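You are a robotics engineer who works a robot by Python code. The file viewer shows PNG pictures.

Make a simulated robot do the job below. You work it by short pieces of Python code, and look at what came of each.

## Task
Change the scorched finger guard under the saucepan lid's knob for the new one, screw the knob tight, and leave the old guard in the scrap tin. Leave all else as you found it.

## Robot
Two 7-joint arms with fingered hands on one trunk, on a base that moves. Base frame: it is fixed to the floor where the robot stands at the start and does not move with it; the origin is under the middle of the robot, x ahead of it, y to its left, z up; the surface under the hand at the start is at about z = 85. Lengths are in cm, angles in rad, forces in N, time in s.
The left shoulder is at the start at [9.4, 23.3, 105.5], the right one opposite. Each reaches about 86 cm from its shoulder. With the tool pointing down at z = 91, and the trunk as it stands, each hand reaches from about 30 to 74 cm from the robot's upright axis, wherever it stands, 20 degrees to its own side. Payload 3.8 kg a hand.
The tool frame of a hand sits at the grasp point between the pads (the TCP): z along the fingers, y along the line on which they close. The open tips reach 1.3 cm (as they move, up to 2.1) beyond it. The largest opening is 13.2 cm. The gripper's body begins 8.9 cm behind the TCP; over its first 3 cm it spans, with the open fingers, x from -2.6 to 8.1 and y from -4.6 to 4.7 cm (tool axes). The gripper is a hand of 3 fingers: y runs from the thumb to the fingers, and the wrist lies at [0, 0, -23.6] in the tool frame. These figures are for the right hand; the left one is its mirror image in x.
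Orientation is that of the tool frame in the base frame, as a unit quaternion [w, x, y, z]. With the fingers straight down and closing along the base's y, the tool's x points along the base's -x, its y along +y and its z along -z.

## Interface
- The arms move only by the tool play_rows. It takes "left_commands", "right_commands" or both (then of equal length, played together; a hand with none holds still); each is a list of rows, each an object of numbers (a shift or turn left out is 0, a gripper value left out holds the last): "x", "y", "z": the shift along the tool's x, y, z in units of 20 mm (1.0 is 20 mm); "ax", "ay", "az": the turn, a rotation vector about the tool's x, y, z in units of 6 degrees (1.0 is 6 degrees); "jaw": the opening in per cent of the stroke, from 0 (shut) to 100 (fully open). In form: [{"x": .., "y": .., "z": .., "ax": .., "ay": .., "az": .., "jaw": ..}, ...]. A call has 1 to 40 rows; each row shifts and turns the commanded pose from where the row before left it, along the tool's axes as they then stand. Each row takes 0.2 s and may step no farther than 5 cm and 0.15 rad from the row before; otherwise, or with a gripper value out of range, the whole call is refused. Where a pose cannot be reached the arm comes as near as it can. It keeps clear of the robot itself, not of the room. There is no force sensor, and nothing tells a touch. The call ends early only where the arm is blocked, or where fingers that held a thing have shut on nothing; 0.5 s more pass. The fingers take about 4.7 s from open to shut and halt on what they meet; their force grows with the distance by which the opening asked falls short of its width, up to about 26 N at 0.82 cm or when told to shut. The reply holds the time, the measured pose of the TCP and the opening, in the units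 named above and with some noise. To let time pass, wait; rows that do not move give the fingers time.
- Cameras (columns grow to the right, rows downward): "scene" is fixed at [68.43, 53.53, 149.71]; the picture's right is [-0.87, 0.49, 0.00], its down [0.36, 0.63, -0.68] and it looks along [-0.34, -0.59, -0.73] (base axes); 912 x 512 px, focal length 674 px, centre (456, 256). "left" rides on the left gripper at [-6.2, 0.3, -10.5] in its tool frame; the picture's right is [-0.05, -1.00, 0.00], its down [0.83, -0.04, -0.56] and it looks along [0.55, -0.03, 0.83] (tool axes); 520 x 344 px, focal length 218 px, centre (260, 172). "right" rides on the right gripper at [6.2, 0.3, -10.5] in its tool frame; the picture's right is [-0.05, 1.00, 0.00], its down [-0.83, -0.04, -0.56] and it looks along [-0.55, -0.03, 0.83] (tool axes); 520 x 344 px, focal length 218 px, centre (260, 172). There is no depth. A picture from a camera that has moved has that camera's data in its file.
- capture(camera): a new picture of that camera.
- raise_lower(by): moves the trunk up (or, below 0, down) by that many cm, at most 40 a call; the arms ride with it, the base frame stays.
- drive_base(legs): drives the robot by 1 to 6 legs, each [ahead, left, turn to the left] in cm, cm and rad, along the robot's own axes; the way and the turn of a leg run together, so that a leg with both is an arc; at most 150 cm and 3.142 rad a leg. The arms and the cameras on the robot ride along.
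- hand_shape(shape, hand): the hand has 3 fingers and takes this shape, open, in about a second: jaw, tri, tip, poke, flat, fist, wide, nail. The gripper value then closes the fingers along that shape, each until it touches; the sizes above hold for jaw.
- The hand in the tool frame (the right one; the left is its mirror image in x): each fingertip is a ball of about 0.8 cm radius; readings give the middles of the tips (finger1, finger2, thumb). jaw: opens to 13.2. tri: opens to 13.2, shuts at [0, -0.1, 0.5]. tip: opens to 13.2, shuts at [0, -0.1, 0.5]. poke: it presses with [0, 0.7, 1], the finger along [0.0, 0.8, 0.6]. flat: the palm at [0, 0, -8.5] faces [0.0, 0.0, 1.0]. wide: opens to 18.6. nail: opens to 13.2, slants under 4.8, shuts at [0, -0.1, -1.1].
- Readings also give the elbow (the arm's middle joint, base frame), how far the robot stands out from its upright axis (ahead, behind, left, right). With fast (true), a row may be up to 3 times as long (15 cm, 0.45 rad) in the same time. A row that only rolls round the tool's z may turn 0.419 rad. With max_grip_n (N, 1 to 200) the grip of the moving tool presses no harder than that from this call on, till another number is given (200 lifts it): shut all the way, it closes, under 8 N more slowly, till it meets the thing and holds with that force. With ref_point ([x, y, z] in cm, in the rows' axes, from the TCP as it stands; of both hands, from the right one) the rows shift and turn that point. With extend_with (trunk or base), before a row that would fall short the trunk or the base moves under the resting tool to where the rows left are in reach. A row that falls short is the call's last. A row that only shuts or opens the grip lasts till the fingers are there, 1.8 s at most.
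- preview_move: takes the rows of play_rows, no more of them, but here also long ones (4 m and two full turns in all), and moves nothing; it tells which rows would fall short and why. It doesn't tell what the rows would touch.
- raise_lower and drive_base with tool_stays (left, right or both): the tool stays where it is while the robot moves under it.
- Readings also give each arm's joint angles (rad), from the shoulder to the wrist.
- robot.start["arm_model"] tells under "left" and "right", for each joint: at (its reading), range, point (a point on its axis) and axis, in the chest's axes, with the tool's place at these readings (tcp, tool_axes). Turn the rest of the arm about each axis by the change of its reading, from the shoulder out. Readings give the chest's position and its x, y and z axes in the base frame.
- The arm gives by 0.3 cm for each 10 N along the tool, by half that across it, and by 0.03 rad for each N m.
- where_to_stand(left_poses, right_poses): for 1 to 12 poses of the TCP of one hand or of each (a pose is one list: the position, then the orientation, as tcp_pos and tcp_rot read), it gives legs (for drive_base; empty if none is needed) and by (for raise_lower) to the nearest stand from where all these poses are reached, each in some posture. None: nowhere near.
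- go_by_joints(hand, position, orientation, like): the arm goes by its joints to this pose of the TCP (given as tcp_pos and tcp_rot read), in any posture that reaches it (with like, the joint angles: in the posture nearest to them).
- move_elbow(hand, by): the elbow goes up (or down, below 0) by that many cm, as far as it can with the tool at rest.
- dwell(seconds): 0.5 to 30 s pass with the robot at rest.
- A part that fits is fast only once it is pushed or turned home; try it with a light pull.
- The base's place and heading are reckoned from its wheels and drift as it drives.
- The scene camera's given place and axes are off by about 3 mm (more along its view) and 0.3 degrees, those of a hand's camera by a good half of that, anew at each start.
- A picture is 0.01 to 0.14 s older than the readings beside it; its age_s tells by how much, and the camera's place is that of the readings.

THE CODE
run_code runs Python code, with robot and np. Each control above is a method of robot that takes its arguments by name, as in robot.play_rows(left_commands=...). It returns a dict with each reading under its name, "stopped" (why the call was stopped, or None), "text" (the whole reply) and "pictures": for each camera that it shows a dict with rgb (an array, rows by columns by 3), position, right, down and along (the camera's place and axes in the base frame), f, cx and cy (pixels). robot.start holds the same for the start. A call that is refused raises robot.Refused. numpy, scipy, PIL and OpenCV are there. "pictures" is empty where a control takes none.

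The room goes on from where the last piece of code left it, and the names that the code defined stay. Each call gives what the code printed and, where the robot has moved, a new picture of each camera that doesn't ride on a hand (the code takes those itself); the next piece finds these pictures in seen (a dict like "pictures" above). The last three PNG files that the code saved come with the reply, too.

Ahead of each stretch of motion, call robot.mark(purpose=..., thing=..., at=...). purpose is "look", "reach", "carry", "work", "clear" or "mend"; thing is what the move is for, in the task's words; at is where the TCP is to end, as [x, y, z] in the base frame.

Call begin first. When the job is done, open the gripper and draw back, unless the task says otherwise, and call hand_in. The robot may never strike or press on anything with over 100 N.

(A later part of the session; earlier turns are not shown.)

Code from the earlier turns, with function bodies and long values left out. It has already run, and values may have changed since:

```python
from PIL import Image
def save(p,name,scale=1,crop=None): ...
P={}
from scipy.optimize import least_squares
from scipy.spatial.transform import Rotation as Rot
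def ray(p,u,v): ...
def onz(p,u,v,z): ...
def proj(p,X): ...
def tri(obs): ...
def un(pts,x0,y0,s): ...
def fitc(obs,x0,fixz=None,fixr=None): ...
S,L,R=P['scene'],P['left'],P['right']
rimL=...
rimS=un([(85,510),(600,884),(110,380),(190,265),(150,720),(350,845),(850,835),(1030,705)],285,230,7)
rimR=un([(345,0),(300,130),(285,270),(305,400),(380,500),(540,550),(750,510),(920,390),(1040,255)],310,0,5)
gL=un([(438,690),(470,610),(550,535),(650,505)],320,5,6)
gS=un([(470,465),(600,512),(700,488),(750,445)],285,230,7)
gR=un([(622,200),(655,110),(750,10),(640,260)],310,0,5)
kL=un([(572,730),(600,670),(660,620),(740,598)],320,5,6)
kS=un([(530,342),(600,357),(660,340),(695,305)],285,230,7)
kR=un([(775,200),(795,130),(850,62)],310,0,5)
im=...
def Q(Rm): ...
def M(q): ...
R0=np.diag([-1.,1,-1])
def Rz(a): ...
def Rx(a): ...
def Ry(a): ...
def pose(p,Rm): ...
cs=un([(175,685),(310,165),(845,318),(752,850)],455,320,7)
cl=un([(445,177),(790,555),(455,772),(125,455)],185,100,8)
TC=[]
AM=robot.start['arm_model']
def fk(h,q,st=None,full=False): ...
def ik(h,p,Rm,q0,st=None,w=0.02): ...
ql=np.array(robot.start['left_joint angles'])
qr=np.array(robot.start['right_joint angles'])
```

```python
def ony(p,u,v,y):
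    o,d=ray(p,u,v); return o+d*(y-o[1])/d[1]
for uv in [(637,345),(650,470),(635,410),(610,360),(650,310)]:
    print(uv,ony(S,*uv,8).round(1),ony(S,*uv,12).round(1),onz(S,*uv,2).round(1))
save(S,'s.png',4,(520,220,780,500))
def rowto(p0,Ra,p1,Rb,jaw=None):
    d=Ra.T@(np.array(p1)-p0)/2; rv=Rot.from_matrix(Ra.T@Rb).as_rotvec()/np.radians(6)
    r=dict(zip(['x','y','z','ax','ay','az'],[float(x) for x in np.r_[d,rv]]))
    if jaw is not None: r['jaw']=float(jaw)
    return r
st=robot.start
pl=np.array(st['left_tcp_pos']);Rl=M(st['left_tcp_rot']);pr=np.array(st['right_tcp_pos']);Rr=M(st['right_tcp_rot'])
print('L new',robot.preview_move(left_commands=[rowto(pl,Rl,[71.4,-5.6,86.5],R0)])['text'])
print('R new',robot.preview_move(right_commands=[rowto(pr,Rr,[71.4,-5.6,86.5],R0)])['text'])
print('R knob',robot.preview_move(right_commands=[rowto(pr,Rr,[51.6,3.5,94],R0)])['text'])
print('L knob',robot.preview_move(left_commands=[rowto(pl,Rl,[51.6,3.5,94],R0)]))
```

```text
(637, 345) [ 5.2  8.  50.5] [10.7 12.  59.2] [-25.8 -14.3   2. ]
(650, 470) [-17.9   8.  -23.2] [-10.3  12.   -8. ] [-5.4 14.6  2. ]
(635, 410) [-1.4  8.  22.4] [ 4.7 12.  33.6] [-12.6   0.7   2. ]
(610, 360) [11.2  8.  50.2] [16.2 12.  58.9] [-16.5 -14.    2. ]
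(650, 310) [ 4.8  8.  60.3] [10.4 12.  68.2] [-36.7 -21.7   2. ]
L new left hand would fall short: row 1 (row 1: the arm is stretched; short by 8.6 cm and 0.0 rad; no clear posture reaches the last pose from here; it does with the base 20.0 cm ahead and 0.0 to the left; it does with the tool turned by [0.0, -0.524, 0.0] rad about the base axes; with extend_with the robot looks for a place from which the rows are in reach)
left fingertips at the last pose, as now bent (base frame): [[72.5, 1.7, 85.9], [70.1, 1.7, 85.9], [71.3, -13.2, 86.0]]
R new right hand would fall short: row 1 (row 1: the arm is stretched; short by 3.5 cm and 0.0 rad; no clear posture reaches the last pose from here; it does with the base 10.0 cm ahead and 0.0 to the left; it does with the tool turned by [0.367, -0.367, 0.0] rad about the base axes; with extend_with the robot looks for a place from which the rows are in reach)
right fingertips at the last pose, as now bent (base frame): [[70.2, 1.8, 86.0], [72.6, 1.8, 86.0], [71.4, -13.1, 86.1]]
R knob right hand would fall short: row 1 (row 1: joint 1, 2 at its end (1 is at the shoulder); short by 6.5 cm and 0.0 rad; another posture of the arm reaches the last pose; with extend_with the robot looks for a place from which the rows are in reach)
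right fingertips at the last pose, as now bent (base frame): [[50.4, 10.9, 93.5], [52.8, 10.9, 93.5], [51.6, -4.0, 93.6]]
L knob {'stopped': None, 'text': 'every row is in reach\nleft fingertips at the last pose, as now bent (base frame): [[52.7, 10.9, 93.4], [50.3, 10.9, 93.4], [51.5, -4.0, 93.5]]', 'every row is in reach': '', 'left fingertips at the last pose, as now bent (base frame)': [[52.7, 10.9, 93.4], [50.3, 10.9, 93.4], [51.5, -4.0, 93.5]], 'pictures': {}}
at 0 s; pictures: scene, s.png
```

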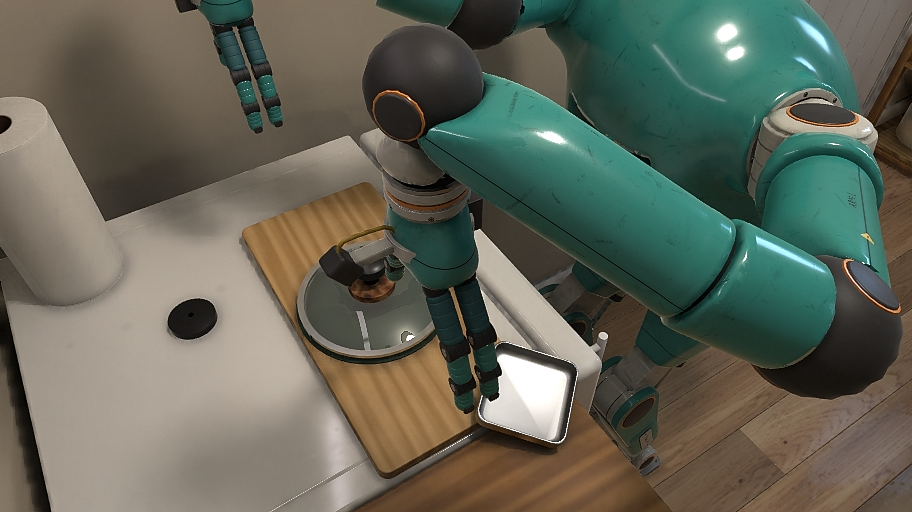

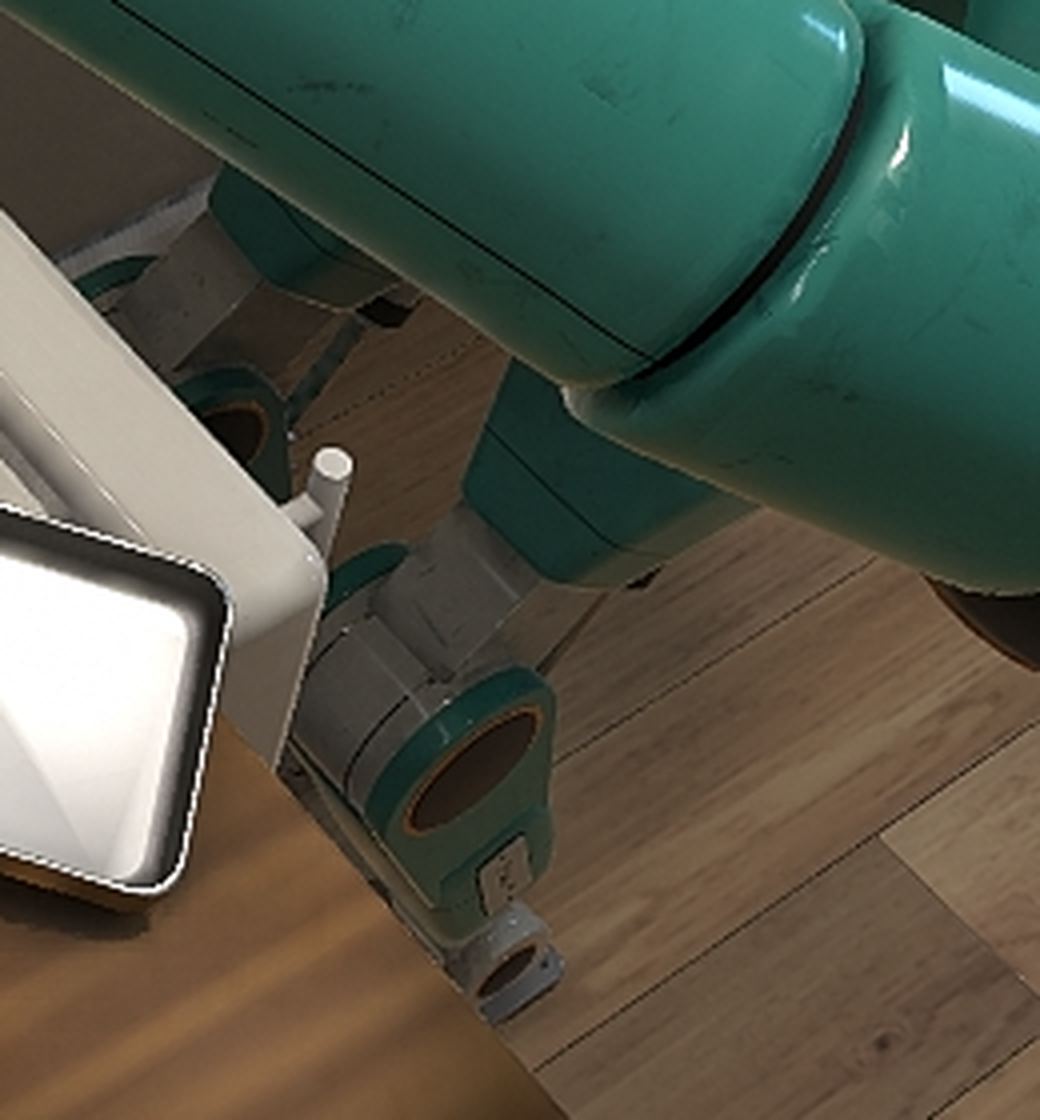

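```python
print('floor/wall',onz(S,520+130/4,220+243/4,0),onz(S,520+205/4,220+203/4,0), 'skirt top',onz(S,520+205/4,220+180/4,8))
print('fridge edge',onz(S,350,137,85),onz(S,110,220,85),onz(R,294/2,0,85),onz(R,440/2,478/2,85))
print('wall R cam',onz(R,385/2,500/2,0),onz(R,360/2,600/2,0))
def stand(x,y,hd):
    Z=Rz(hd);s=dict(robot.start)
    s['chest axes']=(Z@np.array(robot.start['chest axes']).T).T
    s['chest position']=Z@np.array(robot.start['chest position'])+[x,y,0]
    return s
def ikm(h,p,Rm,q0,st,emin=-30):
    rg=np.array(AM[h]['range']);mid=rg.mean(1);hw=(rg[:,1]-rg[:,0])/2
    def f(q):
        a,b,pts=fk(h,q,st,True)
        return np.r_[a-p,20*(b[:,2]-Rm[:,2]),0.3*(((q-mid)/hw)**6)[:6],0.2*min(0,pts[3][1]-emin),0.01*q[6]]
    s=least_squares(f,q0,bounds=(rg[:,0],rg[:,1]),max_nfev=60)
    return s.x.round(2),np.linalg.norm(s.fun[:6]).round(2),fk(h,s.x,st,True)[2][3].round(0)
q0r=np.array([2.2,0.4,1.2,1.3,1.3,1.7,0]);q0l=q0r*[1,1,-1,1,-1,1,1]
for b in [(7,0,0),(7,5,0),(6,3,10),(5,3,15),(7,8,5)]:
    s=stand(*b);print(b)
    print('  L knob',ikm('left',np.array([51.6,3.5,94]),R0,q0l,s))
    print('  L knob up',ikm('left',np.array([51.6,3.5,99]),R0,q0l,s))
    for n,p in [('stud',[51.6,3.5,96]),('new',[71.4,-5.6,86.5]),('new up',[71.4,-5.6,92]),('tin',[42.6,24.7,88])]:
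        print('  R',n,ikm('right',np.array(p),R0,q0r,s))
```

```text
floor/wall [-20.536549   -45.36561463   0.        ] [-27.67280066 -45.83524085   0.        ] skirt top [-23.84410797 -42.30259498   8.        ]
fridge edge [ 40.29695486 -29.52833517  85.        ] [ 76.67826916 -28.61186281  85.        ] [ 47.05127154 -30.8064662   85.        ] [ 88.87341201 -28.80709692  85.        ]
wall R cam [ 2.04702954e+02 -8.32727933e+01 -1.42108547e-14] [ 2.87177027e+02 -1.15334441e+02  1.42108547e-14]
(7, 0, 0)
  L knob (array([ 2.41,  0.92, -1.49,  1.85, -1.17,  1.49, -0.  ]), np.float64(0.0), array([ 45.,  33., 119.]))
  L knob up (array([ 2.5 ,  0.92, -1.47,  1.78, -1.09,  1.58,  0.  ]), np.float64(0.0), array([ 43.,  32., 121.]))
  R stud (array([ 2.97, -0.4 ,  2.57,  1.27,  1.12,  1.75, -0.  ]), np.float64(5.65), array([ 30.,   3., 119.]))
  R new (array([ 2.43, -0.23,  2.09,  0.93,  1.38,  1.55, -0.  ]), np.float64(0.01), array([ 42.,  -4., 110.]))
  R new up (array([ 2.49, -0.18,  2.06,  0.87,  1.37,  1.65,  0.  ]), np.float64(0.0), array([ 42.,  -4., 113.]))
  R tin (array([ 2.5 , -0.4 ,  2.57,  0.03,  1.22,  1.85,  0.89]), np.float64(7.58), array([ 37.,   1., 109.]))
(7, 5, 0)
  L knob (array([ 2.43,  0.77, -1.48,  1.73, -1.17,  1.5 , -0.  ]), np.float64(0.0), array([ 46.,  33., 119.]))
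  L knob up (array([ 2.51,  0.77, -1.46,  1.66, -1.09,  1.57, -0.  ]), np.float64(0.0), array([ 45.,  33., 121.]))
  R stud (array([ 2.97, -0.4 ,  2.49,  1.47,  1.14,  1.72, -0.04]), np.float64(5.35), array([ 30.,   8., 119.]))
  R new (array([ 2.42, -0.2 ,  2.07,  1.04,  1.39,  1.55, -0.  ]), np.float64(0.0), array([ 42.,   1., 110.]))
  R new up (array([ 2.49, -0.16,  2.04,  0.99,  1.36,  1.64,  0.  ]), np.float64(0.0), array([ 42.,  -0., 113.]))
  R tin (array([ 2.48, -0.4 ,  2.57,  0.03,  1.15,  1.93, -3.  ]), np.float64(8.57), array([ 38.,   6., 108.]))
(6, 3, 10)
  L knob (array([ 2.45,  0.58, -1.48,  1.55, -1.17,  1.51, -0.  ]), np.float64(0.0), array([ 41.,  31., 118.]))
  L knob up (array([ 2.53,  0.59, -1.46,  1.48, -1.1 ,  1.58, -0.  ]), np.float64(0.0), array([ 40.,  31., 121.]))
  R stud (array([ 2.97, -0.4 ,  2.39,  1.69,  1.15,  1.67, -0.04]), np.float64(3.88), array([ 29.,  10., 120.]))
  R new (array([ 2.4 , -0.14,  2.02,  1.24,  1.41,  1.54,  0.  ]), np.float64(0.0), array([ 43.,   3., 110.]))
  R new up (array([ 2.48, -0.1 ,  2.01,  1.19,  1.34,  1.62,  0.  ]), np.float64(0.0), array([ 43.,   3., 113.]))
  R tin (array([ 2.44, -0.4 ,  1.99,  0.03,  1.56,  1.96,  0.03]), np.float64(8.42), array([ 37.,   9., 109.]))
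(5, 3, 15)
  L knob (array([ 2.47,  0.45, -1.48,  1.4 , -1.16,  1.52, -0.  ]), np.float64(0.0), array([ 38.,  30., 118.]))
  L knob up (array([ 2.55,  0.46, -1.46,  1.32, -1.09,  1.6 , -0.  ]), np.float64(0.0), array([ 37.,  29., 121.]))
  R stud (array([ 2.97, -0.4 ,  2.34,  1.82,  1.16,  1.61, -0.04]), np.float64(2.49), array([ 27.,  12., 120.]))
  R new (array([ 2.37, -0.07,  1.98,  1.31,  1.42,  1.55,  0.  ]), np.float64(0.0), array([ 43.,   5., 110.]))
  R new up (array([ 2.46, -0.03,  1.98,  1.26,  1.33,  1.61,  0.  ]), np.float64(0.0), array([ 43.,   4., 114.]))
  R tin (array([ 2.64, -0.4 ,  2.57,  0.62,  1.1 ,  1.84,  0.08]), np.float64(9.16), array([ 32.,  12., 112.]))
(7, 8, 5)
  L knob (array([ 2.45,  0.56, -1.47,  1.55, -1.17,  1.51, -0.  ]), np.float64(0.0), array([ 44.,  32., 118.]))
  L knob up (array([ 2.53,  0.57, -1.44,  1.48, -1.1 ,  1.58, -0.  ]), np.float64(0.0), array([ 43.,  32., 121.]))
  R stud (array([ 2.97, -0.4 ,  2.38,  1.74,  1.15,  1.67, -0.04]), np.float64(4.16), array([ 30.,  13., 120.]))
  R new (array([ 2.4 , -0.15,  2.02,  1.23,  1.4 ,  1.54,  0.  ]), np.float64(0.0), array([ 44.,   5., 111.]))
  R new up (array([ 2.48, -0.1 ,  2.01,  1.18,  1.34,  1.62,  0.  ]), np.float64(0.0), array([ 43.,   5., 113.]))
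  R tin (array([ 2.44, -0.4 ,  2.57,  0.03,  1.02,  2.01,  0.11]), np.float64(10.44), array([ 38.,  11., 107.]))
at 0 s; pictures: none, as the robot has not moved
```

```python
q0=np.array([2.2,0.6,-1.2,1.3,-1.3,1.7,0])
for b in [(7,0,0),(7,5,0),(6,3,10),(5,3,15),(7,8,5)]:
    s=stand(*b);print(b)
    print('  L knob',ikm('left',np.array([51.6,3.5,94]),R0,q0,s))
    for n,p in [('stud',[51.6,3.5,96]),('new',[71.4,-5.6,86.5]),('new up',[71.4,-5.6,92]),('tin',[42.6,24.7,88]),('tin up',[42.6,24.7,93])]:
        print('  R',n,ikm('right',np.array(p),R0,q0,s))
```

```text
(7, 0, 0)
  L knob (array([ 2.41,  0.92, -1.49,  1.85, -1.17,  1.49, -0.  ]), np.float64(0.0), array([ 45.,  33., 119.]))
  R stud (array([ 2.47,  0.71, -1.47,  1.65, -1.14,  1.53, -0.  ]), np.float64(0.0), array([ 46., -26., 120.]))
  R new (array([ 2.27,  0.61, -1.7 ,  0.94, -1.18,  1.46, -0.  ]), np.float64(0.0), array([ 48., -24., 112.]))
  R new up (array([ 2.37,  0.6 , -1.74,  0.87, -1.1 ,  1.53, -0.01]), np.float64(0.0), array([ 47., -23., 115.]))
  R tin (array([ 2.45,  0.02, -1.43,  1.17, -1.26,  1.48, -0.  ]), np.float64(0.0), array([ 42.,  -5., 113.]))
  R tin up (array([ 2.53,  0.04, -1.37,  1.12, -1.2 ,  1.56, -0.01]), np.float64(0.0), array([ 41.,  -5., 116.]))
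(7, 5, 0)
  L knob (array([ 2.43,  0.77, -1.48,  1.73, -1.17,  1.5 , -0.  ]), np.float64(0.0), array([ 46.,  33., 119.]))
  R stud (array([ 2.45,  0.86, -1.48,  1.78, -1.14,  1.53, -0.  ]), np.float64(0.0), array([ 45., -26., 120.]))
  R new (array([ 2.25,  0.74, -1.69,  1.05, -1.21,  1.45, -0.  ]), np.float64(0.0), array([ 48., -23., 113.]))
  R new up (array([ 2.36,  0.74, -1.73,  0.99, -1.12,  1.52, -0.  ]), np.float64(0.0), array([ 47., -23., 116.]))
  R tin (array([ 2.41,  0.19, -1.43,  1.43, -1.28,  1.46, -0.  ]), np.float64(0.0), array([ 45.,  -5., 114.]))
  R tin up (array([ 2.49,  0.21, -1.37,  1.39, -1.21,  1.53, -0.  ]), np.float64(0.0), array([ 44.,  -5., 117.]))
(6, 3, 10)
  L knob (array([ 2.45,  0.58, -1.48,  1.55, -1.17,  1.51, -0.  ]), np.float64(0.0), array([ 41.,  31., 118.]))
  R stud (array([ 2.44,  1.03, -1.5 ,  1.88, -1.14,  1.53, -0.  ]), np.float64(0.0), array([ 48., -26., 120.]))
  R new (array([ 2.22,  0.99, -1.68,  1.24, -1.25,  1.43, -0.  ]), np.float64(0.0), array([ 50., -26., 113.]))
  R new up (array([ 2.34,  0.99, -1.73,  1.2 , -1.17,  1.51, -0.  ]), np.float64(0.0), array([ 49., -25., 116.]))
  R tin (array([ 2.39,  0.34, -1.47,  1.51, -1.27,  1.44, -0.  ]), np.float64(0.0), array([ 47.,  -5., 115.]))
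  R tin up (array([ 2.46,  0.36, -1.42,  1.46, -1.19,  1.51, -0.  ]), np.float64(0.0), array([ 46.,  -5., 117.]))
(5, 3, 15)
  L knob (array([ 2.47,  0.45, -1.48,  1.4 , -1.16,  1.52, -0.  ]), np.float64(0.0), array([ 38.,  30., 118.]))
  R stud (array([ 2.43,  1.15, -1.51,  1.93, -1.14,  1.54, -0.  ]), np.float64(0.0), array([ 48., -26., 119.]))
  R new (array([ 2.2 ,  1.13, -1.68,  1.31, -1.26,  1.43, -0.  ]), np.float64(0.0), array([ 50., -26., 113.]))
  R new up (array([ 2.32,  1.13, -1.73,  1.26, -1.19,  1.52, -0.  ]), np.float64(0.0), array([ 49., -26., 116.]))
  R tin (array([ 2.37,  0.46, -1.49,  1.58, -1.27,  1.43, -0.  ]), np.float64(0.0), array([ 48.,  -4., 115.]))
  R tin up (array([ 2.45,  0.48, -1.45,  1.54, -1.19,  1.5 , -0.  ]), np.float64(0.0), array([ 48.,  -5., 118.]))
(7, 8, 5)
  L knob (array([ 2.45,  0.56, -1.47,  1.55, -1.17,  1.51, -0.  ]), np.float64(0.0), array([ 44.,  32., 118.]))
  R stud (array([ 2.43,  1.07, -1.49,  1.93, -1.14,  1.53, -0.  ]), np.float64(0.0), array([ 45., -26., 120.]))
  R new (array([ 2.23,  0.98, -1.68,  1.24, -1.24,  1.43, -0.  ]), np.float64(0.0), array([ 48., -24., 113.]))
  R new up (array([ 2.34,  0.98, -1.72,  1.19, -1.17,  1.51, -0.  ]), np.float64(0.0), array([ 48., -24., 116.]))
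  R tin (array([ 2.38,  0.38, -1.45,  1.65, -1.29,  1.43, -0.  ]), np.float64(0.0), array([ 48.,  -5., 115.]))
  R tin up (array([ 2.46,  0.41, -1.39,  1.61, -1.2 ,  1.5 , -0.  ]), np.float64(0.0), array([ 47.,  -5., 118.]))
at 0 s; pictures: none, as the robot has not moved
```

```python
print('handle',tri([(S,520+332/4,220+466/4),(L,185+668/8,100+885/8)]))
def ikf(h,p,Rm,q0,st,j3=None):
    rg=np.array(AM[h]['range']);mid=rg.mean(1);hw=(rg[:,1]-rg[:,0])/2
    def f(q):
        a,b,pts=fk(h,q,st,True)
        return np.r_[a-p,20*Rot.from_matrix(b@Rm.T).as_rotvec(),0.2*(((q-mid)/hw)**6),0 if j3 is None else 2*(q[2]-j3)]
    s=least_squares(f,np.clip(q0,rg[:,0]+.01,rg[:,1]-.01),bounds=(rg[:,0],rg[:,1]),max_nfev=80)
    return s.x.round(2),np.linalg.norm(s.fun[:6]).round(2),fk(h,s.x,st,True)[2][3].round(0)
s1=stand(6,4,5)
K=np.array([51.6,3.5,0])
for az in [90,60]:
  Rh=Rz(az)@Ry(-45)@R0
  dirv=Rz(az)@[1,0,0]
  print(az,Rh[:,2].round(2),Rh[:,0].round(2))
  ph=K-5.3*dirv+[0,0,89.5]
  print(' hold',ikf('right',ph,Rh,q0,s1))
  pp=ph-6*dirv+[0,0,10]
  for j3 in [-0.3,-0.6,-1.0]:
    q,e,el=ikf('right',pp,Rh,q0,s1,j3);print(' pre',pp,q,e,el)
    for t in np.linspace(0,1,6):
        a,b,pts=fk('right',qr+(q-qr)*t,s1,True);print('     ',a.round(0),b[:,2].round(2),pts[3].round(0),pts[5].round(0))
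for yaw in [0,-90,-130,90,170]:
    print(yaw,ikf('left',K+[0,0,94],Rz(yaw)@R0,q0+[0,0,0,0,0,0,np.radians(yaw)],s1,-1.15))
```

```text
handle (array([27.16832375, 18.62143835, 80.66114276]), [array([ 0.2, -0.8]), array([-0.2, -0.4])])
90 [ 0.    0.71 -0.71] [-0.   -0.71 -0.71]
 hold (array([ 1.36,  1.4 , -0.68,  2.15, -1.22,  0.99,  1.07]), np.float64(0.0), array([ 37., -44., 102.]))
 pre [51.6 -7.8 99.5] [ 1.29  1.49 -0.3   2.05 -0.98  1.28  1.03] 0.0 [ 35. -46. 105.]
      [ 64.  -9. 106.] [ 0.  0. -1.] [ 40.   2. 117.] [ 64.  -9. 130.]
      [ 52. -38. 111.] [-0.34 -0.43 -0.84] [ 47.  -8. 113.] [ 60. -28. 131.]
      [ 31. -43. 124.] [-0.88 -0.27 -0.39] [ 50. -19. 108.] [ 52. -36. 133.]
      [ 26. -24. 132.] [-0.92  0.4  -0.06] [ 48. -30. 104.] [ 47. -33. 134.]
      [ 39.  -6. 123.] [-0.43  0.87 -0.24] [ 42. -40. 103.] [ 49. -27. 129.]
      [ 52.  -8. 100.] [ 0.    0.71 -0.71] [ 35. -46. 105.] [ 52. -25. 116.]
 pre [51.6 -7.8 99.5] [ 1.48  1.64 -0.6   2.06 -0.85  1.14  0.92] 0.0 [ 33. -47. 109.]
      [ 64.  -9. 106.] [ 0.  0. -1.] [ 40.   2. 117.] [ 64.  -9. 130.]
      [ 52. -39. 114.] [-0.26 -0.47 -0.84] [ 47.  -8. 115.] [ 58. -28. 134.]
      [ 29. -43. 128.] [-0.84 -0.35 -0.42] [ 49. -20. 111.] [ 48. -35. 138.]
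      [ 23. -21. 136.] [-0.93  0.35 -0.11] [ 47. -31. 108.] [ 45. -30. 138.]
      [ 38.  -3. 124.] [-0.45  0.85 -0.27] [ 41. -41. 107.] [ 48. -24. 131.]
      [ 52.  -8. 100.] [ 0.    0.71 -0.71] [ 33. -47. 109.] [ 52. -25. 116.]
 pre [51.6 -7.8 99.5] [ 1.8   1.72 -1.    2.08 -0.76  1.05  0.82] 0.0 [ 32. -47. 112.]
      [ 64.  -9. 106.] [ 0.  0. -1.] [ 40.   2. 117.] [ 64.  -9. 130.]
      [ 51. -40. 118.] [-0.17 -0.52 -0.84] [ 46.  -8. 117.] [ 55. -28. 138.]
      [ 25. -41. 132.] [-0.78 -0.42 -0.46] [ 48. -20. 116.] [ 43. -31. 143.]
      [ 19. -17. 137.] [-0.93  0.3  -0.21] [ 46. -31. 114.] [ 41. -24. 142.]
      [ 36.   0. 124.] [-0.46  0.81 -0.35] [ 41. -40. 112.] [ 47. -19. 133.]
      [52. -8. 99.] [-0.    0.71 -0.71] [ 32. -47. 112.] [ 52. -25. 116.]
60 [ 0.35  0.61 -0.71] [-0.35 -0.61 -0.71]
 hold (array([ 1.01,  0.75, -0.07,  2.51, -1.98,  1.71,  1.86]), np.float64(0.21), array([ 37., -35.,  84.]))
 pre [45.95       -6.28608706 99.5       ] [ 1.21  1.84 -0.2   2.51 -1.24  0.88  1.86] 0.41 [ 27. -48. 113.]
      [ 64.  -9. 106.] [ 0.  0. -1.] [ 40.   2. 117.] [ 64.  -9. 130.]
      [ 48. -42. 110.] [-0.4  -0.4  -0.83] [ 48. -10. 113.] [ 57. -33. 130.]
      [ 21. -42. 124.] [-0.93 -0.05 -0.36] [ 49. -24. 109.] [ 43. -41. 132.]
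      [ 19. -18. 131.] [-0.71  0.69 -0.12] [ 45. -36. 106.] [ 36. -35. 134.]
      [ 35.  -2. 120.] [-0.05  0.93 -0.36] [ 36. -45. 107.] [ 37. -25. 129.]
      [ 46.  -6. 100.] [ 0.34  0.62 -0.71] [ 27. -48. 113.] [ 38. -21. 116.]
 pre [45.95       -6.28608706 99.5       ] [ 1.42  1.87 -0.43  2.51 -1.21  0.86  1.83] 0.66 [ 27. -48. 114.]
      [ 64.  -9. 106.] [ 0.  0. -1.] [ 40.   2. 117.] [ 64.  -9. 130.]
      [ 48. -42. 113.] [-0.34 -0.42 -0.84] [ 47. -10. 115.] [ 56. -32. 132.]
      [ 20. -41. 126.] [-0.9  -0.09 -0.42] [ 49. -23. 111.] [ 41. -39. 136.]
      [ 17. -16. 132.] [-0.73  0.65 -0.21] [ 45. -35. 109.] [ 34. -31. 137.]
      [ 35.  -1. 120.] [-0.08  0.91 -0.41] [ 37. -44. 109.] [ 36. -22. 130.]
      [ 46.  -6. 100.] [ 0.33  0.61 -0.72] [ 27. -48. 114.] [ 39. -21. 117.]
 pre [45.95       -6.28608706 99.5       ] [ 1.77  1.88 -0.8   2.51 -1.19  0.85  1.8 ] 1.0 [ 27. -48. 114.]
      [ 64.  -9. 106.] [ 0.  0. -1.] [ 40.   2. 117.] [ 64.  -9. 130.]
      [ 47. -42. 117.] [-0.26 -0.47 -0.84] [ 46.  -9. 117.] [ 53. -31. 137.]
      [ 18. -39. 129.] [-0.84 -0.16 -0.51] [ 48. -22. 116.] [ 38. -35. 141.]
      [ 14. -12. 131.] [-0.73  0.59 -0.36] [ 45. -34. 114.] [ 32. -26. 140.]
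      [ 33.   2. 119.] [-0.11  0.86 -0.5 ] [ 37. -43. 113.] [ 36. -19. 131.]
      [ 47.  -6. 100.] [ 0.32  0.61 -0.72] [ 27. -48. 114.] [ 39. -21. 117.]
0 (array([ 2.2 ,  0.61, -1.16,  1.62, -1.39,  1.75, -0.13]), np.float64(0.0), array([ 45.,  32., 112.]))
-90 (array([ 2.2 ,  0.61, -1.16,  1.62, -1.39,  1.75, -1.7 ]), np.float64(0.0), array([ 45.,  32., 112.]))
-130 (array([ 2.2 ,  0.61, -1.16,  1.62, -1.39,  1.75, -2.4 ]), np.float64(0.0), array([ 45.,  32., 112.]))
90 (array([ 2.2 ,  0.61, -1.16,  1.62, -1.39,  1.75,  1.44]), np.float64(0.0), array([ 45.,  32., 112.]))
170 (array([ 2.2 ,  0.61, -1.16,  1.62, -1.39,  1.75,  2.83]), np.float64(0.0), array([ 45.,  32., 112.]))
at 0 s; pictures: none, as the robot has not moved
```

```python
off=np.array([5,12,0.])
def Rlean(az,t,yaw):  # tool z leans by t toward azimuth az; base yaw 'yaw'
    return Rz(az)@Ry(-t)@Rz(-az)@Rz(yaw)@R0
def chain(p0,Ra,wps):
    rows=[]
    for p,Rm in wps:
        rows.append(rowto(p0,Ra,p,Rm));p0=np.array(p,float);Ra=Rm
    return rows
az=112;Rh=Rlean(az,40,az);dirv=Rz(az)@[1,0,0];ph=K-5.3*dirv+[0,0,89.5]
for sw,lean in [(None,0),([66,-14,104],25),([68,-12,102],30),([70,-12,102],35),([70,-10,103],42),([72,-12,100],30)]:
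    w=[] if sw is None else [(sw,Rlean(15,lean,30))]
    w+=[(K+[0,0,99]-off,Rz(90)@R0)]
    print(sw,lean,robot.preview_move(right_commands=chain(pr,Rr,w))['text'].split('\n')[0])
    if sw:
        for j3 in [0.8,0,-0.8]: print('    ',ikf('right',np.array(sw,float),Rlean(15,lean,30),np.array([2,0.3,j3,1.2,j3,1.9,0]),robot.start,j3))
def bright(p,name,g=2.5,scale=2,crop=None):
    im=Image.fromarray((np.clip(p['rgb']/255.,0,1)**(1/g)*255).astype('uint8'))
    if crop: im=im.crop(crop)
    im.resize((int(im.width*scale),int(im.height*scale)),Image.LANCZOS).save(name)
bright(R,'r.png',2,2)
```

```text
None 0 right hand would fall short: row 1 (row 1: joint 1, 2 at its end (1 is at the shoulder); short by 4.2 cm and 0.401 rad; another posture of the arm reaches the last pose; with extend_with the robot looks for a place from which the rows are in reach)
[66, -14, 104] 25 right hand would fall short: row 2 (row 2: joint 1, 2 at its end (1 is at the shoulder); short by 5.0 cm and 0.262 rad; another posture of the arm reaches the last pose; with extend_with the robot looks for a place from which the rows are in reach)
     (array([ 2.16, -0.18,  1.04,  1.39,  2.21,  2.01,  0.64]), np.float64(0.09), array([ 37.,  -6., 106.]))
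     (array([ 2.15, -0.18,  1.01,  1.4 ,  2.22,  2.01,  0.65]), np.float64(0.37), array([ 37.,  -6., 105.]))
     (array([ 2.05,  0.93, -0.8 ,  1.38, -1.83,  1.75,  1.9 ]), np.float64(0.0), array([ 39., -36., 110.]))
[68, -12, 102] 30 right hand would fall short: row 2 (row 2: joint 1, 2 at its end (1 is at the shoulder); short by 5.4 cm and 0.279 rad; another posture of the arm reaches the last pose; with extend_with the robot looks for a place from which the rows are in reach)
     (array([ 2.  , -0.16,  0.81,  1.42,  2.48,  2.  ,  0.79]), np.float64(0.01), array([ 37.,  -7., 101.]))
     (array([ 1.96, -0.14,  0.75,  1.42,  2.53,  2.01,  0.83]), np.float64(0.35), array([ 37.,  -8., 100.]))
     (array([ 1.99,  0.89, -0.8 ,  1.42, -1.92,  1.65,  1.92]), np.float64(0.0), array([ 39., -35., 108.]))
[70, -12, 102] 35 right hand would fall short: row 2 (row 2: joint 1, 2 at its end (1 is at the shoulder); short by 5.6 cm and 0.279 rad; another posture of the arm reaches the last pose; with extend_with the robot looks for a place from which the rows are in reach)
     (array([ 1.97, -0.15,  0.81,  1.42,  2.54,  1.91,  0.8 ]), np.float64(0.0), array([ 37.,  -8., 100.]))
     (array([1.84, 0.01, 0.5 , 1.42, 2.86, 2.01, 1.03]), np.float64(0.13), array([ 39., -13.,  98.]))
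     (array([ 1.97,  0.9 , -0.8 ,  1.42, -1.98,  1.56,  1.92]), np.float64(0.0), array([ 39., -35., 108.]))
[70, -10, 103] 42 right hand would fall short: row 2 (row 2: joint 1, 2 at its end (1 is at the shoulder); short by 6.3 cm and 0.332 rad; another posture of the arm reaches the last pose; with extend_with the robot looks for a place from which the rows are in reach)
     (array([ 1.94, -0.24,  0.8 ,  1.53,  2.55,  1.83,  0.8 ]), np.float64(0.0), array([36., -6., 99.]))
     (array([ 1.8 , -0.05,  0.47,  1.52,  2.86,  1.93,  1.04]), np.float64(0.14), array([ 38., -11.,  96.]))
     (array([ 1.94,  0.91, -0.8 ,  1.53, -2.07,  1.49,  2.01]), np.float64(0.0), array([ 39., -36., 107.]))
[72, -12, 100] 30 right hand would fall short: row 2 (row 2: joint 1, 2 at its end (1 is at the shoulder); short by 5.2 cm and 0.227 rad; another posture of the arm reaches the last pose; with extend_with the robot looks for a place from which the rows are in reach)
     (array([ 1.99, -0.08,  0.81,  1.23,  2.56,  1.88,  0.87]), np.float64(0.0), array([ 38., -10., 101.]))
     (array([1.88, 0.05, 0.51, 1.22, 2.86, 1.95, 1.05]), np.float64(0.13), array([ 40., -14.,  99.]))
     (array([ 1.98,  0.81, -0.8 ,  1.23, -1.99,  1.58,  1.81]), np.float64(0.0), array([ 40., -33., 107.]))
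at 0 s; pictures: scene, r.png
```

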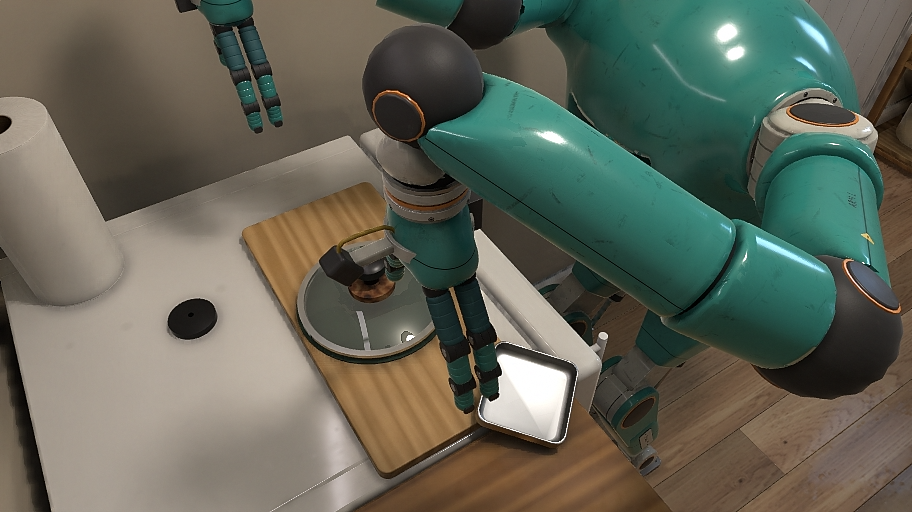

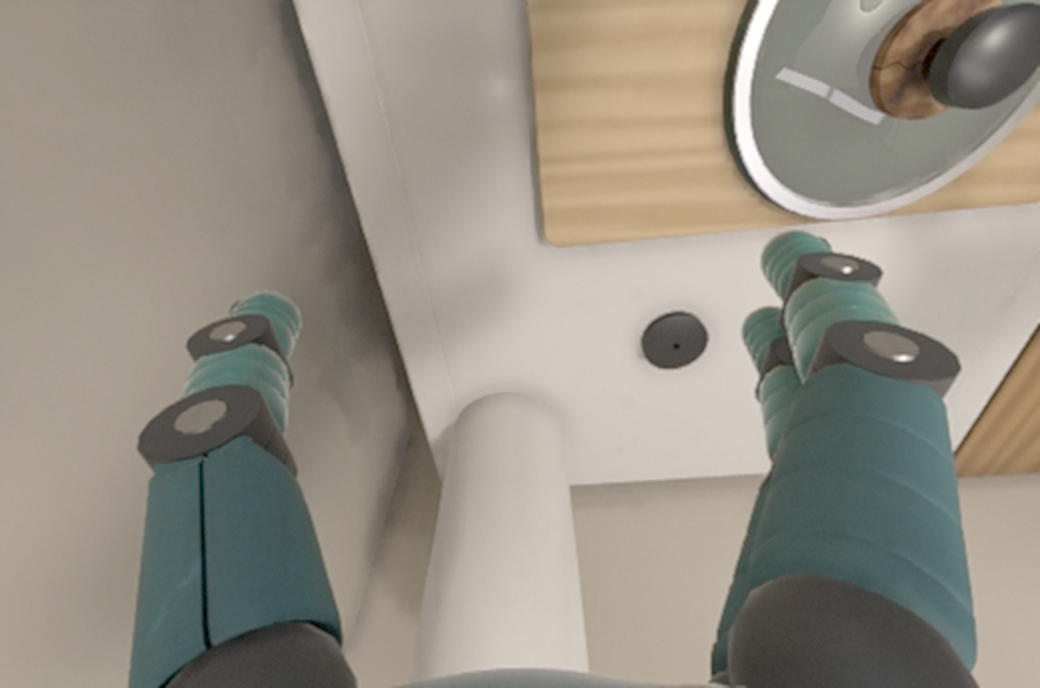

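```python
s1=stand(5,12,0)
qf=np.array([2.0,0.8,-1.0,1.5,1.8,-1.4,-1.8])
for az,t,pp in [(112,40,[57,-9,101]),(112,40,[57,-9,108]),(90,40,[56,-6,104])]:
  Rh=Rlean(az,t,az);pp=np.array(pp,float)
  for j3 in [-0.3,-1.0]:
    q,e,el=ikf('right',pp,Rh,qf,s1,j3);print(' pre',pp,q,e,el)
    for t in np.linspace(0,1,6):
        a,b,pts=fk('right',qr+(q-qr)*t,s1,True);print('     ',a.round(0),b[:,2].round(2),pts[3].round(0),pts[5].round(0))
for n,p in [('stud',[51.6,3.5,96]),('new',[71.4,-5.6,86.5]),('new up',[71.4,-5.6,92]),('tin',[42.6,24.7,88]),('tin up',[42.6,24.7,93])]:
    print('  R',n,ikf('right',np.array(p),Rz(90)@R0,qf,s1))
print(ikf('left',K+[0,0,94],R0,q0,s1))
```

```text
pre [ 57.  -9. 101.] [ 1.62  1.08 -0.33  1.36  2.01 -2.01 -2.64] 0.01 [ 40. -31. 102.]
      [ 61.  -6. 106.] [ 0.  0. -1.] [ 38.   8. 117.] [ 61.  -6. 130.]
      [ 71. -34. 121.] [ 0.49 -0.7  -0.51] [ 43.  -0. 115.] [ 59. -18. 133.]
      [ 63. -42. 148.] [ 0.31 -0.79  0.53] [ 46.  -9. 111.] [ 56. -23. 136.]
      [ 60. -19. 158.] [0.19 0.18 0.96] [ 46. -17. 108.] [ 56. -23. 135.]
      [ 65.   1. 134.] [0.25 0.96 0.15] [ 44. -25. 104.] [ 59. -22. 130.]
      [ 57.  -9. 101.] [-0.24  0.6  -0.77] [ 40. -32. 102.] [ 63. -23. 119.]
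 pre [ 57.  -9. 101.] [ 1.91  1.34 -1.    1.38  2.35 -1.72 -2.85] 0.0 [ 37. -35. 110.]
      [ 61.  -6. 106.] [ 0.  0. -1.] [ 38.   8. 117.] [ 61.  -6. 130.]
      [ 68. -35. 129.] [ 0.54 -0.72 -0.43] [ 43.  -1. 117.] [ 55. -18. 139.]
      [ 54. -37. 160.] [ 0.2  -0.73  0.65] [ 45. -10. 116.] [ 49. -20. 144.]
      [ 51.  -8. 166.] [0.06 0.34 0.94] [ 45. -19. 114.] [ 50. -16. 144.]
      [ 63.   8. 135.] [0.24 0.97 0.  ] [ 42. -27. 112.] [ 57. -15. 135.]
      [ 57.  -9. 101.] [-0.25  0.59 -0.77] [ 36. -35. 110.] [ 63. -23. 119.]
 pre [ 57.  -9. 108.] [ 1.86  1.16 -0.54  1.24  2.15 -2.01 -2.63] 0.16 [ 40. -31. 108.]
      [ 61.  -6. 106.] [ 0.  0. -1.] [ 38.   8. 117.] [ 61.  -6. 130.]
      [ 70. -34. 126.] [ 0.54 -0.7  -0.46] [ 43.  -0. 116.] [ 58. -17. 136.]
      [ 61. -39. 155.] [ 0.3  -0.74  0.61] [ 45.  -9. 115.] [ 54. -21. 141.]
      [ 56. -15. 164.] [0.1  0.27 0.96] [ 46. -17. 113.] [ 53. -21. 141.]
      [ 62.   3. 139.] [0.18 0.98 0.1 ] [ 44. -24. 110.] [ 57. -20. 136.]
      [ 57.  -9. 108.] [-0.23  0.6  -0.77] [ 40. -31. 108.] [ 63. -23. 126.]
 pre [ 57.  -9. 108.] [ 2.08  1.29 -1.    1.24  2.38 -1.85 -2.78] 0.0 [ 38. -33. 113.]
      [ 61.  -6. 106.] [ 0.  0. -1.] [ 38.   8. 117.] [ 61.  -6. 130.]
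      [ 68. -33. 131.] [ 0.58 -0.71 -0.39] [ 42.  -1. 118.] [ 55. -17. 140.]
      [ 54. -34. 163.] [ 0.22 -0.68  0.7 ] [ 44.  -9. 118.] [ 49. -18. 146.]
      [ 49.  -6. 168.] [0.02 0.39 0.92] [ 44. -17. 117.] [ 49. -15. 147.]
      [ 60.   8. 139.] [ 0.18  0.98 -0.  ] [ 42. -25. 115.] [ 56. -15. 140.]
      [ 57.  -9. 108.] [-0.24  0.6  -0.76] [ 38. -33. 113.] [ 63. -23. 126.]
 pre [ 56.  -6. 104.] [ 1.57  1.2  -0.3   1.65  2.01 -1.73 -2.18] 0.0 [ 37. -35. 103.]
      [ 61.  -6. 106.] [ 0.  0. -1.] [ 38.   8. 117.] [ 61.  -6. 130.]
      [ 68. -37. 119.] [ 0.44 -0.69 -0.58] [ 44.  -1. 115.] [ 58. -20. 133.]
      [ 57. -47. 146.] [ 0.18 -0.88  0.43] [ 46. -10. 111.] [ 52. -27. 135.]
      [ 51. -25. 160.] [0.05 0.03 1.  ] [ 46. -19. 107.] [ 50. -26. 136.]
      [ 59.  -1. 140.] [0.28 0.91 0.31] [ 42. -27. 104.] [ 52. -22. 132.]
      [ 56.  -6. 104.] [-0.    0.65 -0.76] [ 37. -34. 103.] [ 56. -21. 122.]
 pre [ 56.  -6. 104.] [ 1.96  1.49 -1.    1.67  2.32 -1.41 -2.39] 0.0 [ 33. -37. 112.]
      [ 61.  -6. 106.] [ 0.  0. -1.] [ 38.   8. 117.] [ 61.  -6. 130.]
      [ 65. -37. 128.] [ 0.5  -0.71 -0.49] [ 43.  -2. 118.] [ 53. -20. 140.]
      [ 46. -42. 158.] [ 0.07 -0.83  0.55] [ 45. -12. 117.] [ 44. -23. 145.]
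      [ 40. -13. 168.] [-0.12  0.21  0.97] [ 43. -21. 116.] [ 43. -18. 145.]
      [ 56.   8. 141.] [0.26 0.95 0.17] [ 40. -30. 114.] [ 49. -15. 137.]
      [ 56.  -6. 104.] [ 0.    0.64 -0.77] [ 33. -37. 112.] [ 56. -21. 122.]
  R stud (array([ 2.42,  1.05, -1.5 ,  1.84,  1.99, -1.55, -1.85]), np.float64(0.0), array([ 41., -24., 119.]))
  R new (array([ 2.16,  0.84, -1.55,  0.98,  1.82, -1.52, -2.55]), np.float64(0.0), array([ 45., -20., 111.]))
  R new up (array([ 2.27,  0.83, -1.61,  0.92,  1.9 , -1.6 , -2.58]), np.float64(0.0), array([ 45., -19., 114.]))
  R tin (array([ 2.37,  0.41, -1.44,  1.66,  1.85, -1.44, -1.4 ]), np.float64(0.0), array([ 45.,  -5., 115.]))
  R tin up (array([ 2.44,  0.43, -1.38,  1.62,  1.93, -1.51, -1.43]), np.float64(0.0), array([ 44.,  -5., 117.]))
(array([ 2.45,  0.54, -1.5 ,  1.45, -1.16,  1.51, -0.16]), np.float64(0.0), array([ 44.,  32., 118.]))
at 0 s; pictures: none, as the robot has not moved
```

```python
robot.mark(purpose='reach',thing="saucepan lid's knob",at=[58.1,36.8,103.9])
r=robot.drive_base(legs=[[5,15,0]]);print(r['text']);ST=r
def cap(c): return robot.capture(camera=c)['pictures'][c]
S1,L1,R1=cap('scene'),cap('left'),cap('right')
bright(R1,'r.png',1.5,2);bright(L1,'l.png',1.5,2)
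```

```text
time: 7.5
left_tcp_pos: [56.35, 32.27, 103.7]
left_tcp_rot: [0.001, -0.003, 1.0, -0.001]
left_grip_width: 13.18
left_shape: jaw
left_fingertips: [[-1.23, 7.35, 0.52], [1.2, 7.42, 0.55], [-0.01, -7.45, 0.42]]
left_joint angles: [2.173, 1.185, -1.03, 1.529, -1.319, 1.995, -0.644]
left_elbow: [37.9, 51.69, 114.45]
right_tcp_pos: [59.84, -7.74, 106.22]
right_tcp_rot: [0.0, -0.001, 1.0, 0.0]
right_grip_width: 13.16
right_shape: jaw
right_fingertips: [[1.16, 7.43, 0.48], [-1.17, 7.41, 0.52], [-0.01, -7.48, 0.44]]
right_joint angles: [2.585, -0.161, 1.651, 1.293, 1.374, 2.011, 0.92]
right_elbow: [36.96, 5.94, 116.46]
trunk travel left (down, up): [-34.8, 13.4]
robot x, y, heading: [2.88, 10.25, 0.001]
stands out: [61.8, 28.0, 48.9, 31.5]
chest position: [7.97, 10.45, 104.61]
chest axes: [[0.8721, 0.0009, -0.4893], [-0.0013, 1.0, -0.0005], [0.4893, 0.001, 0.8721]]
stopped in leg 1: the robot was blocked; the commanded pose is now the measured one
at 7 s; pictures: scene, r.png, l.png
```

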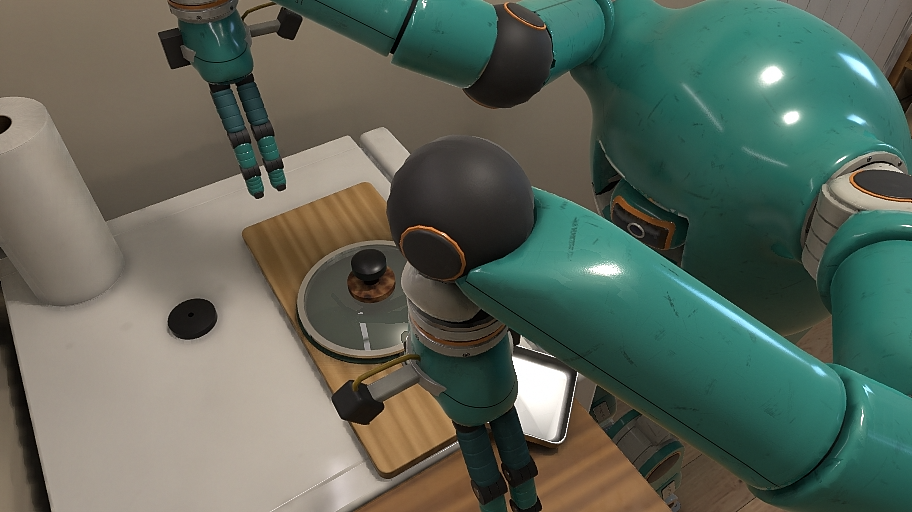

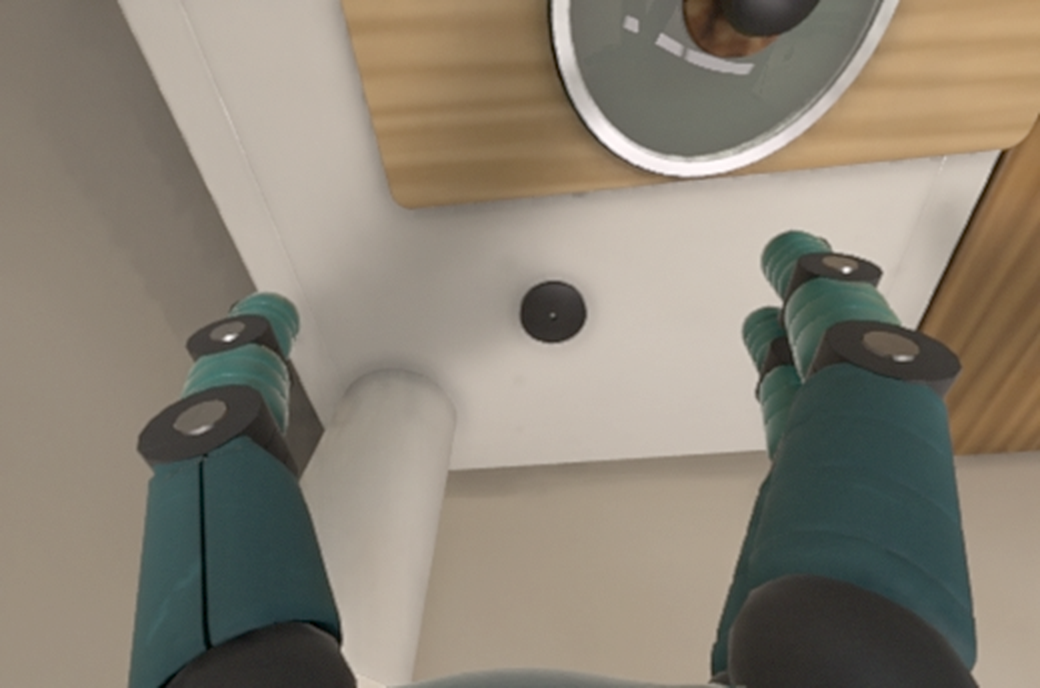

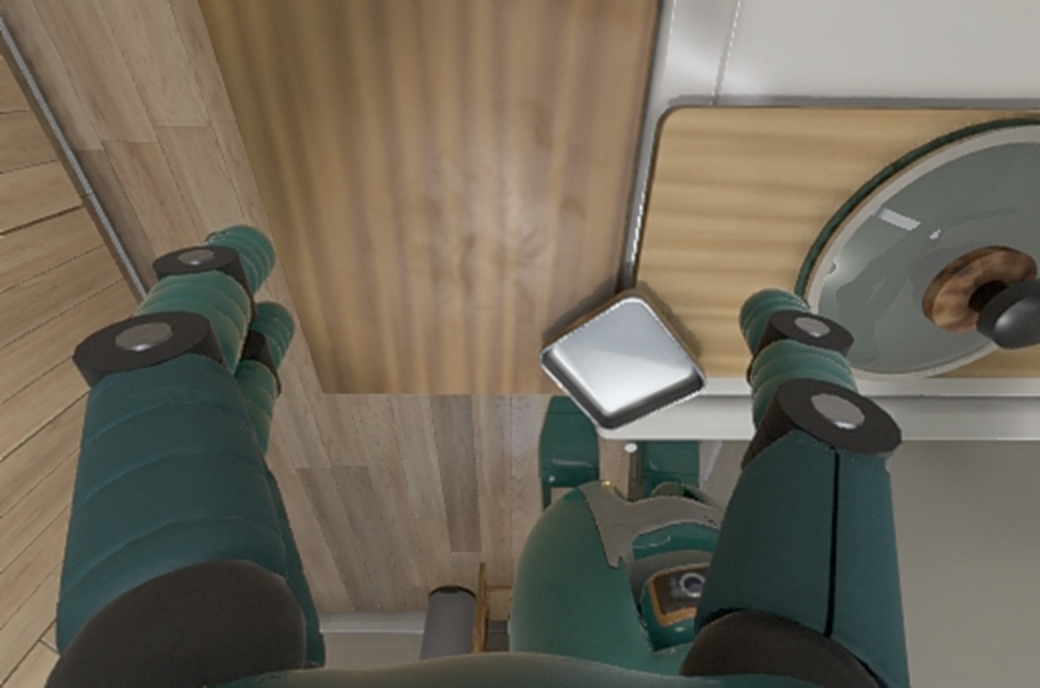

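```python
d=np.abs(S1['rgb'].astype(int)-S['rgb'].astype(int)).sum(2)
Image.fromarray(np.clip(d*3,0,255).astype('uint8')).resize((1368,768)).save('s.png')
bright(R1,'r.png',2,8,(120,160,240,270));bright(R,'r0.png',2,6,(150,170,290,344))
for uv in [(150,205),(160,216),(152,235)]:
    o,dd=ray(R1,*uv);print(uv,np.degrees(np.arctan2(dd[1],dd[0])),ony(R1,*uv,-36),ony(R1,*uv,-46))
# skirting in left camera
print('skirt L1',onz(L1,706/2,487/2,0),onz(L1,712/2,445/2,0))
for z in [100,105,110,112]: print(z,proj(S,[82.5,-18.5,z]))
print('new hole',tri([(R1,553/2,316/2),(R,310+141/5,865/5)]))
```

```text
(150, 205) -39.4393094582608 [ 88.14424594 -36.          77.42358116] [100.30143014 -46.          63.57137305]
(160, 216) -35.294927292347715 [ 93.73416316 -36.          75.55590219] [107.86032137 -46.          61.04582899]
(152, 235) -34.81296303158049 [ 94.45814287 -36.          81.23081208] [108.83931331 -46.          68.71965043]
skirt L1 [-7.90544730e+01 -5.04944369e+01 -1.42108547e-14] [-55.09890836 -45.6990964    0.        ]
100 [[ 21.3918708  195.24291966]]
105 [[ -1.08143276 159.51000101]]
110 [[-26.00563025 119.88012107]]
112 [[-36.75337144 102.79103756]]
new hole (array([71.30703762, -5.86307988, 86.52772972]), [array([-0.1,  0.4]), array([ 0.1, -0.3])])
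at 7 s; pictures: s.png, r.png, r0.png
```

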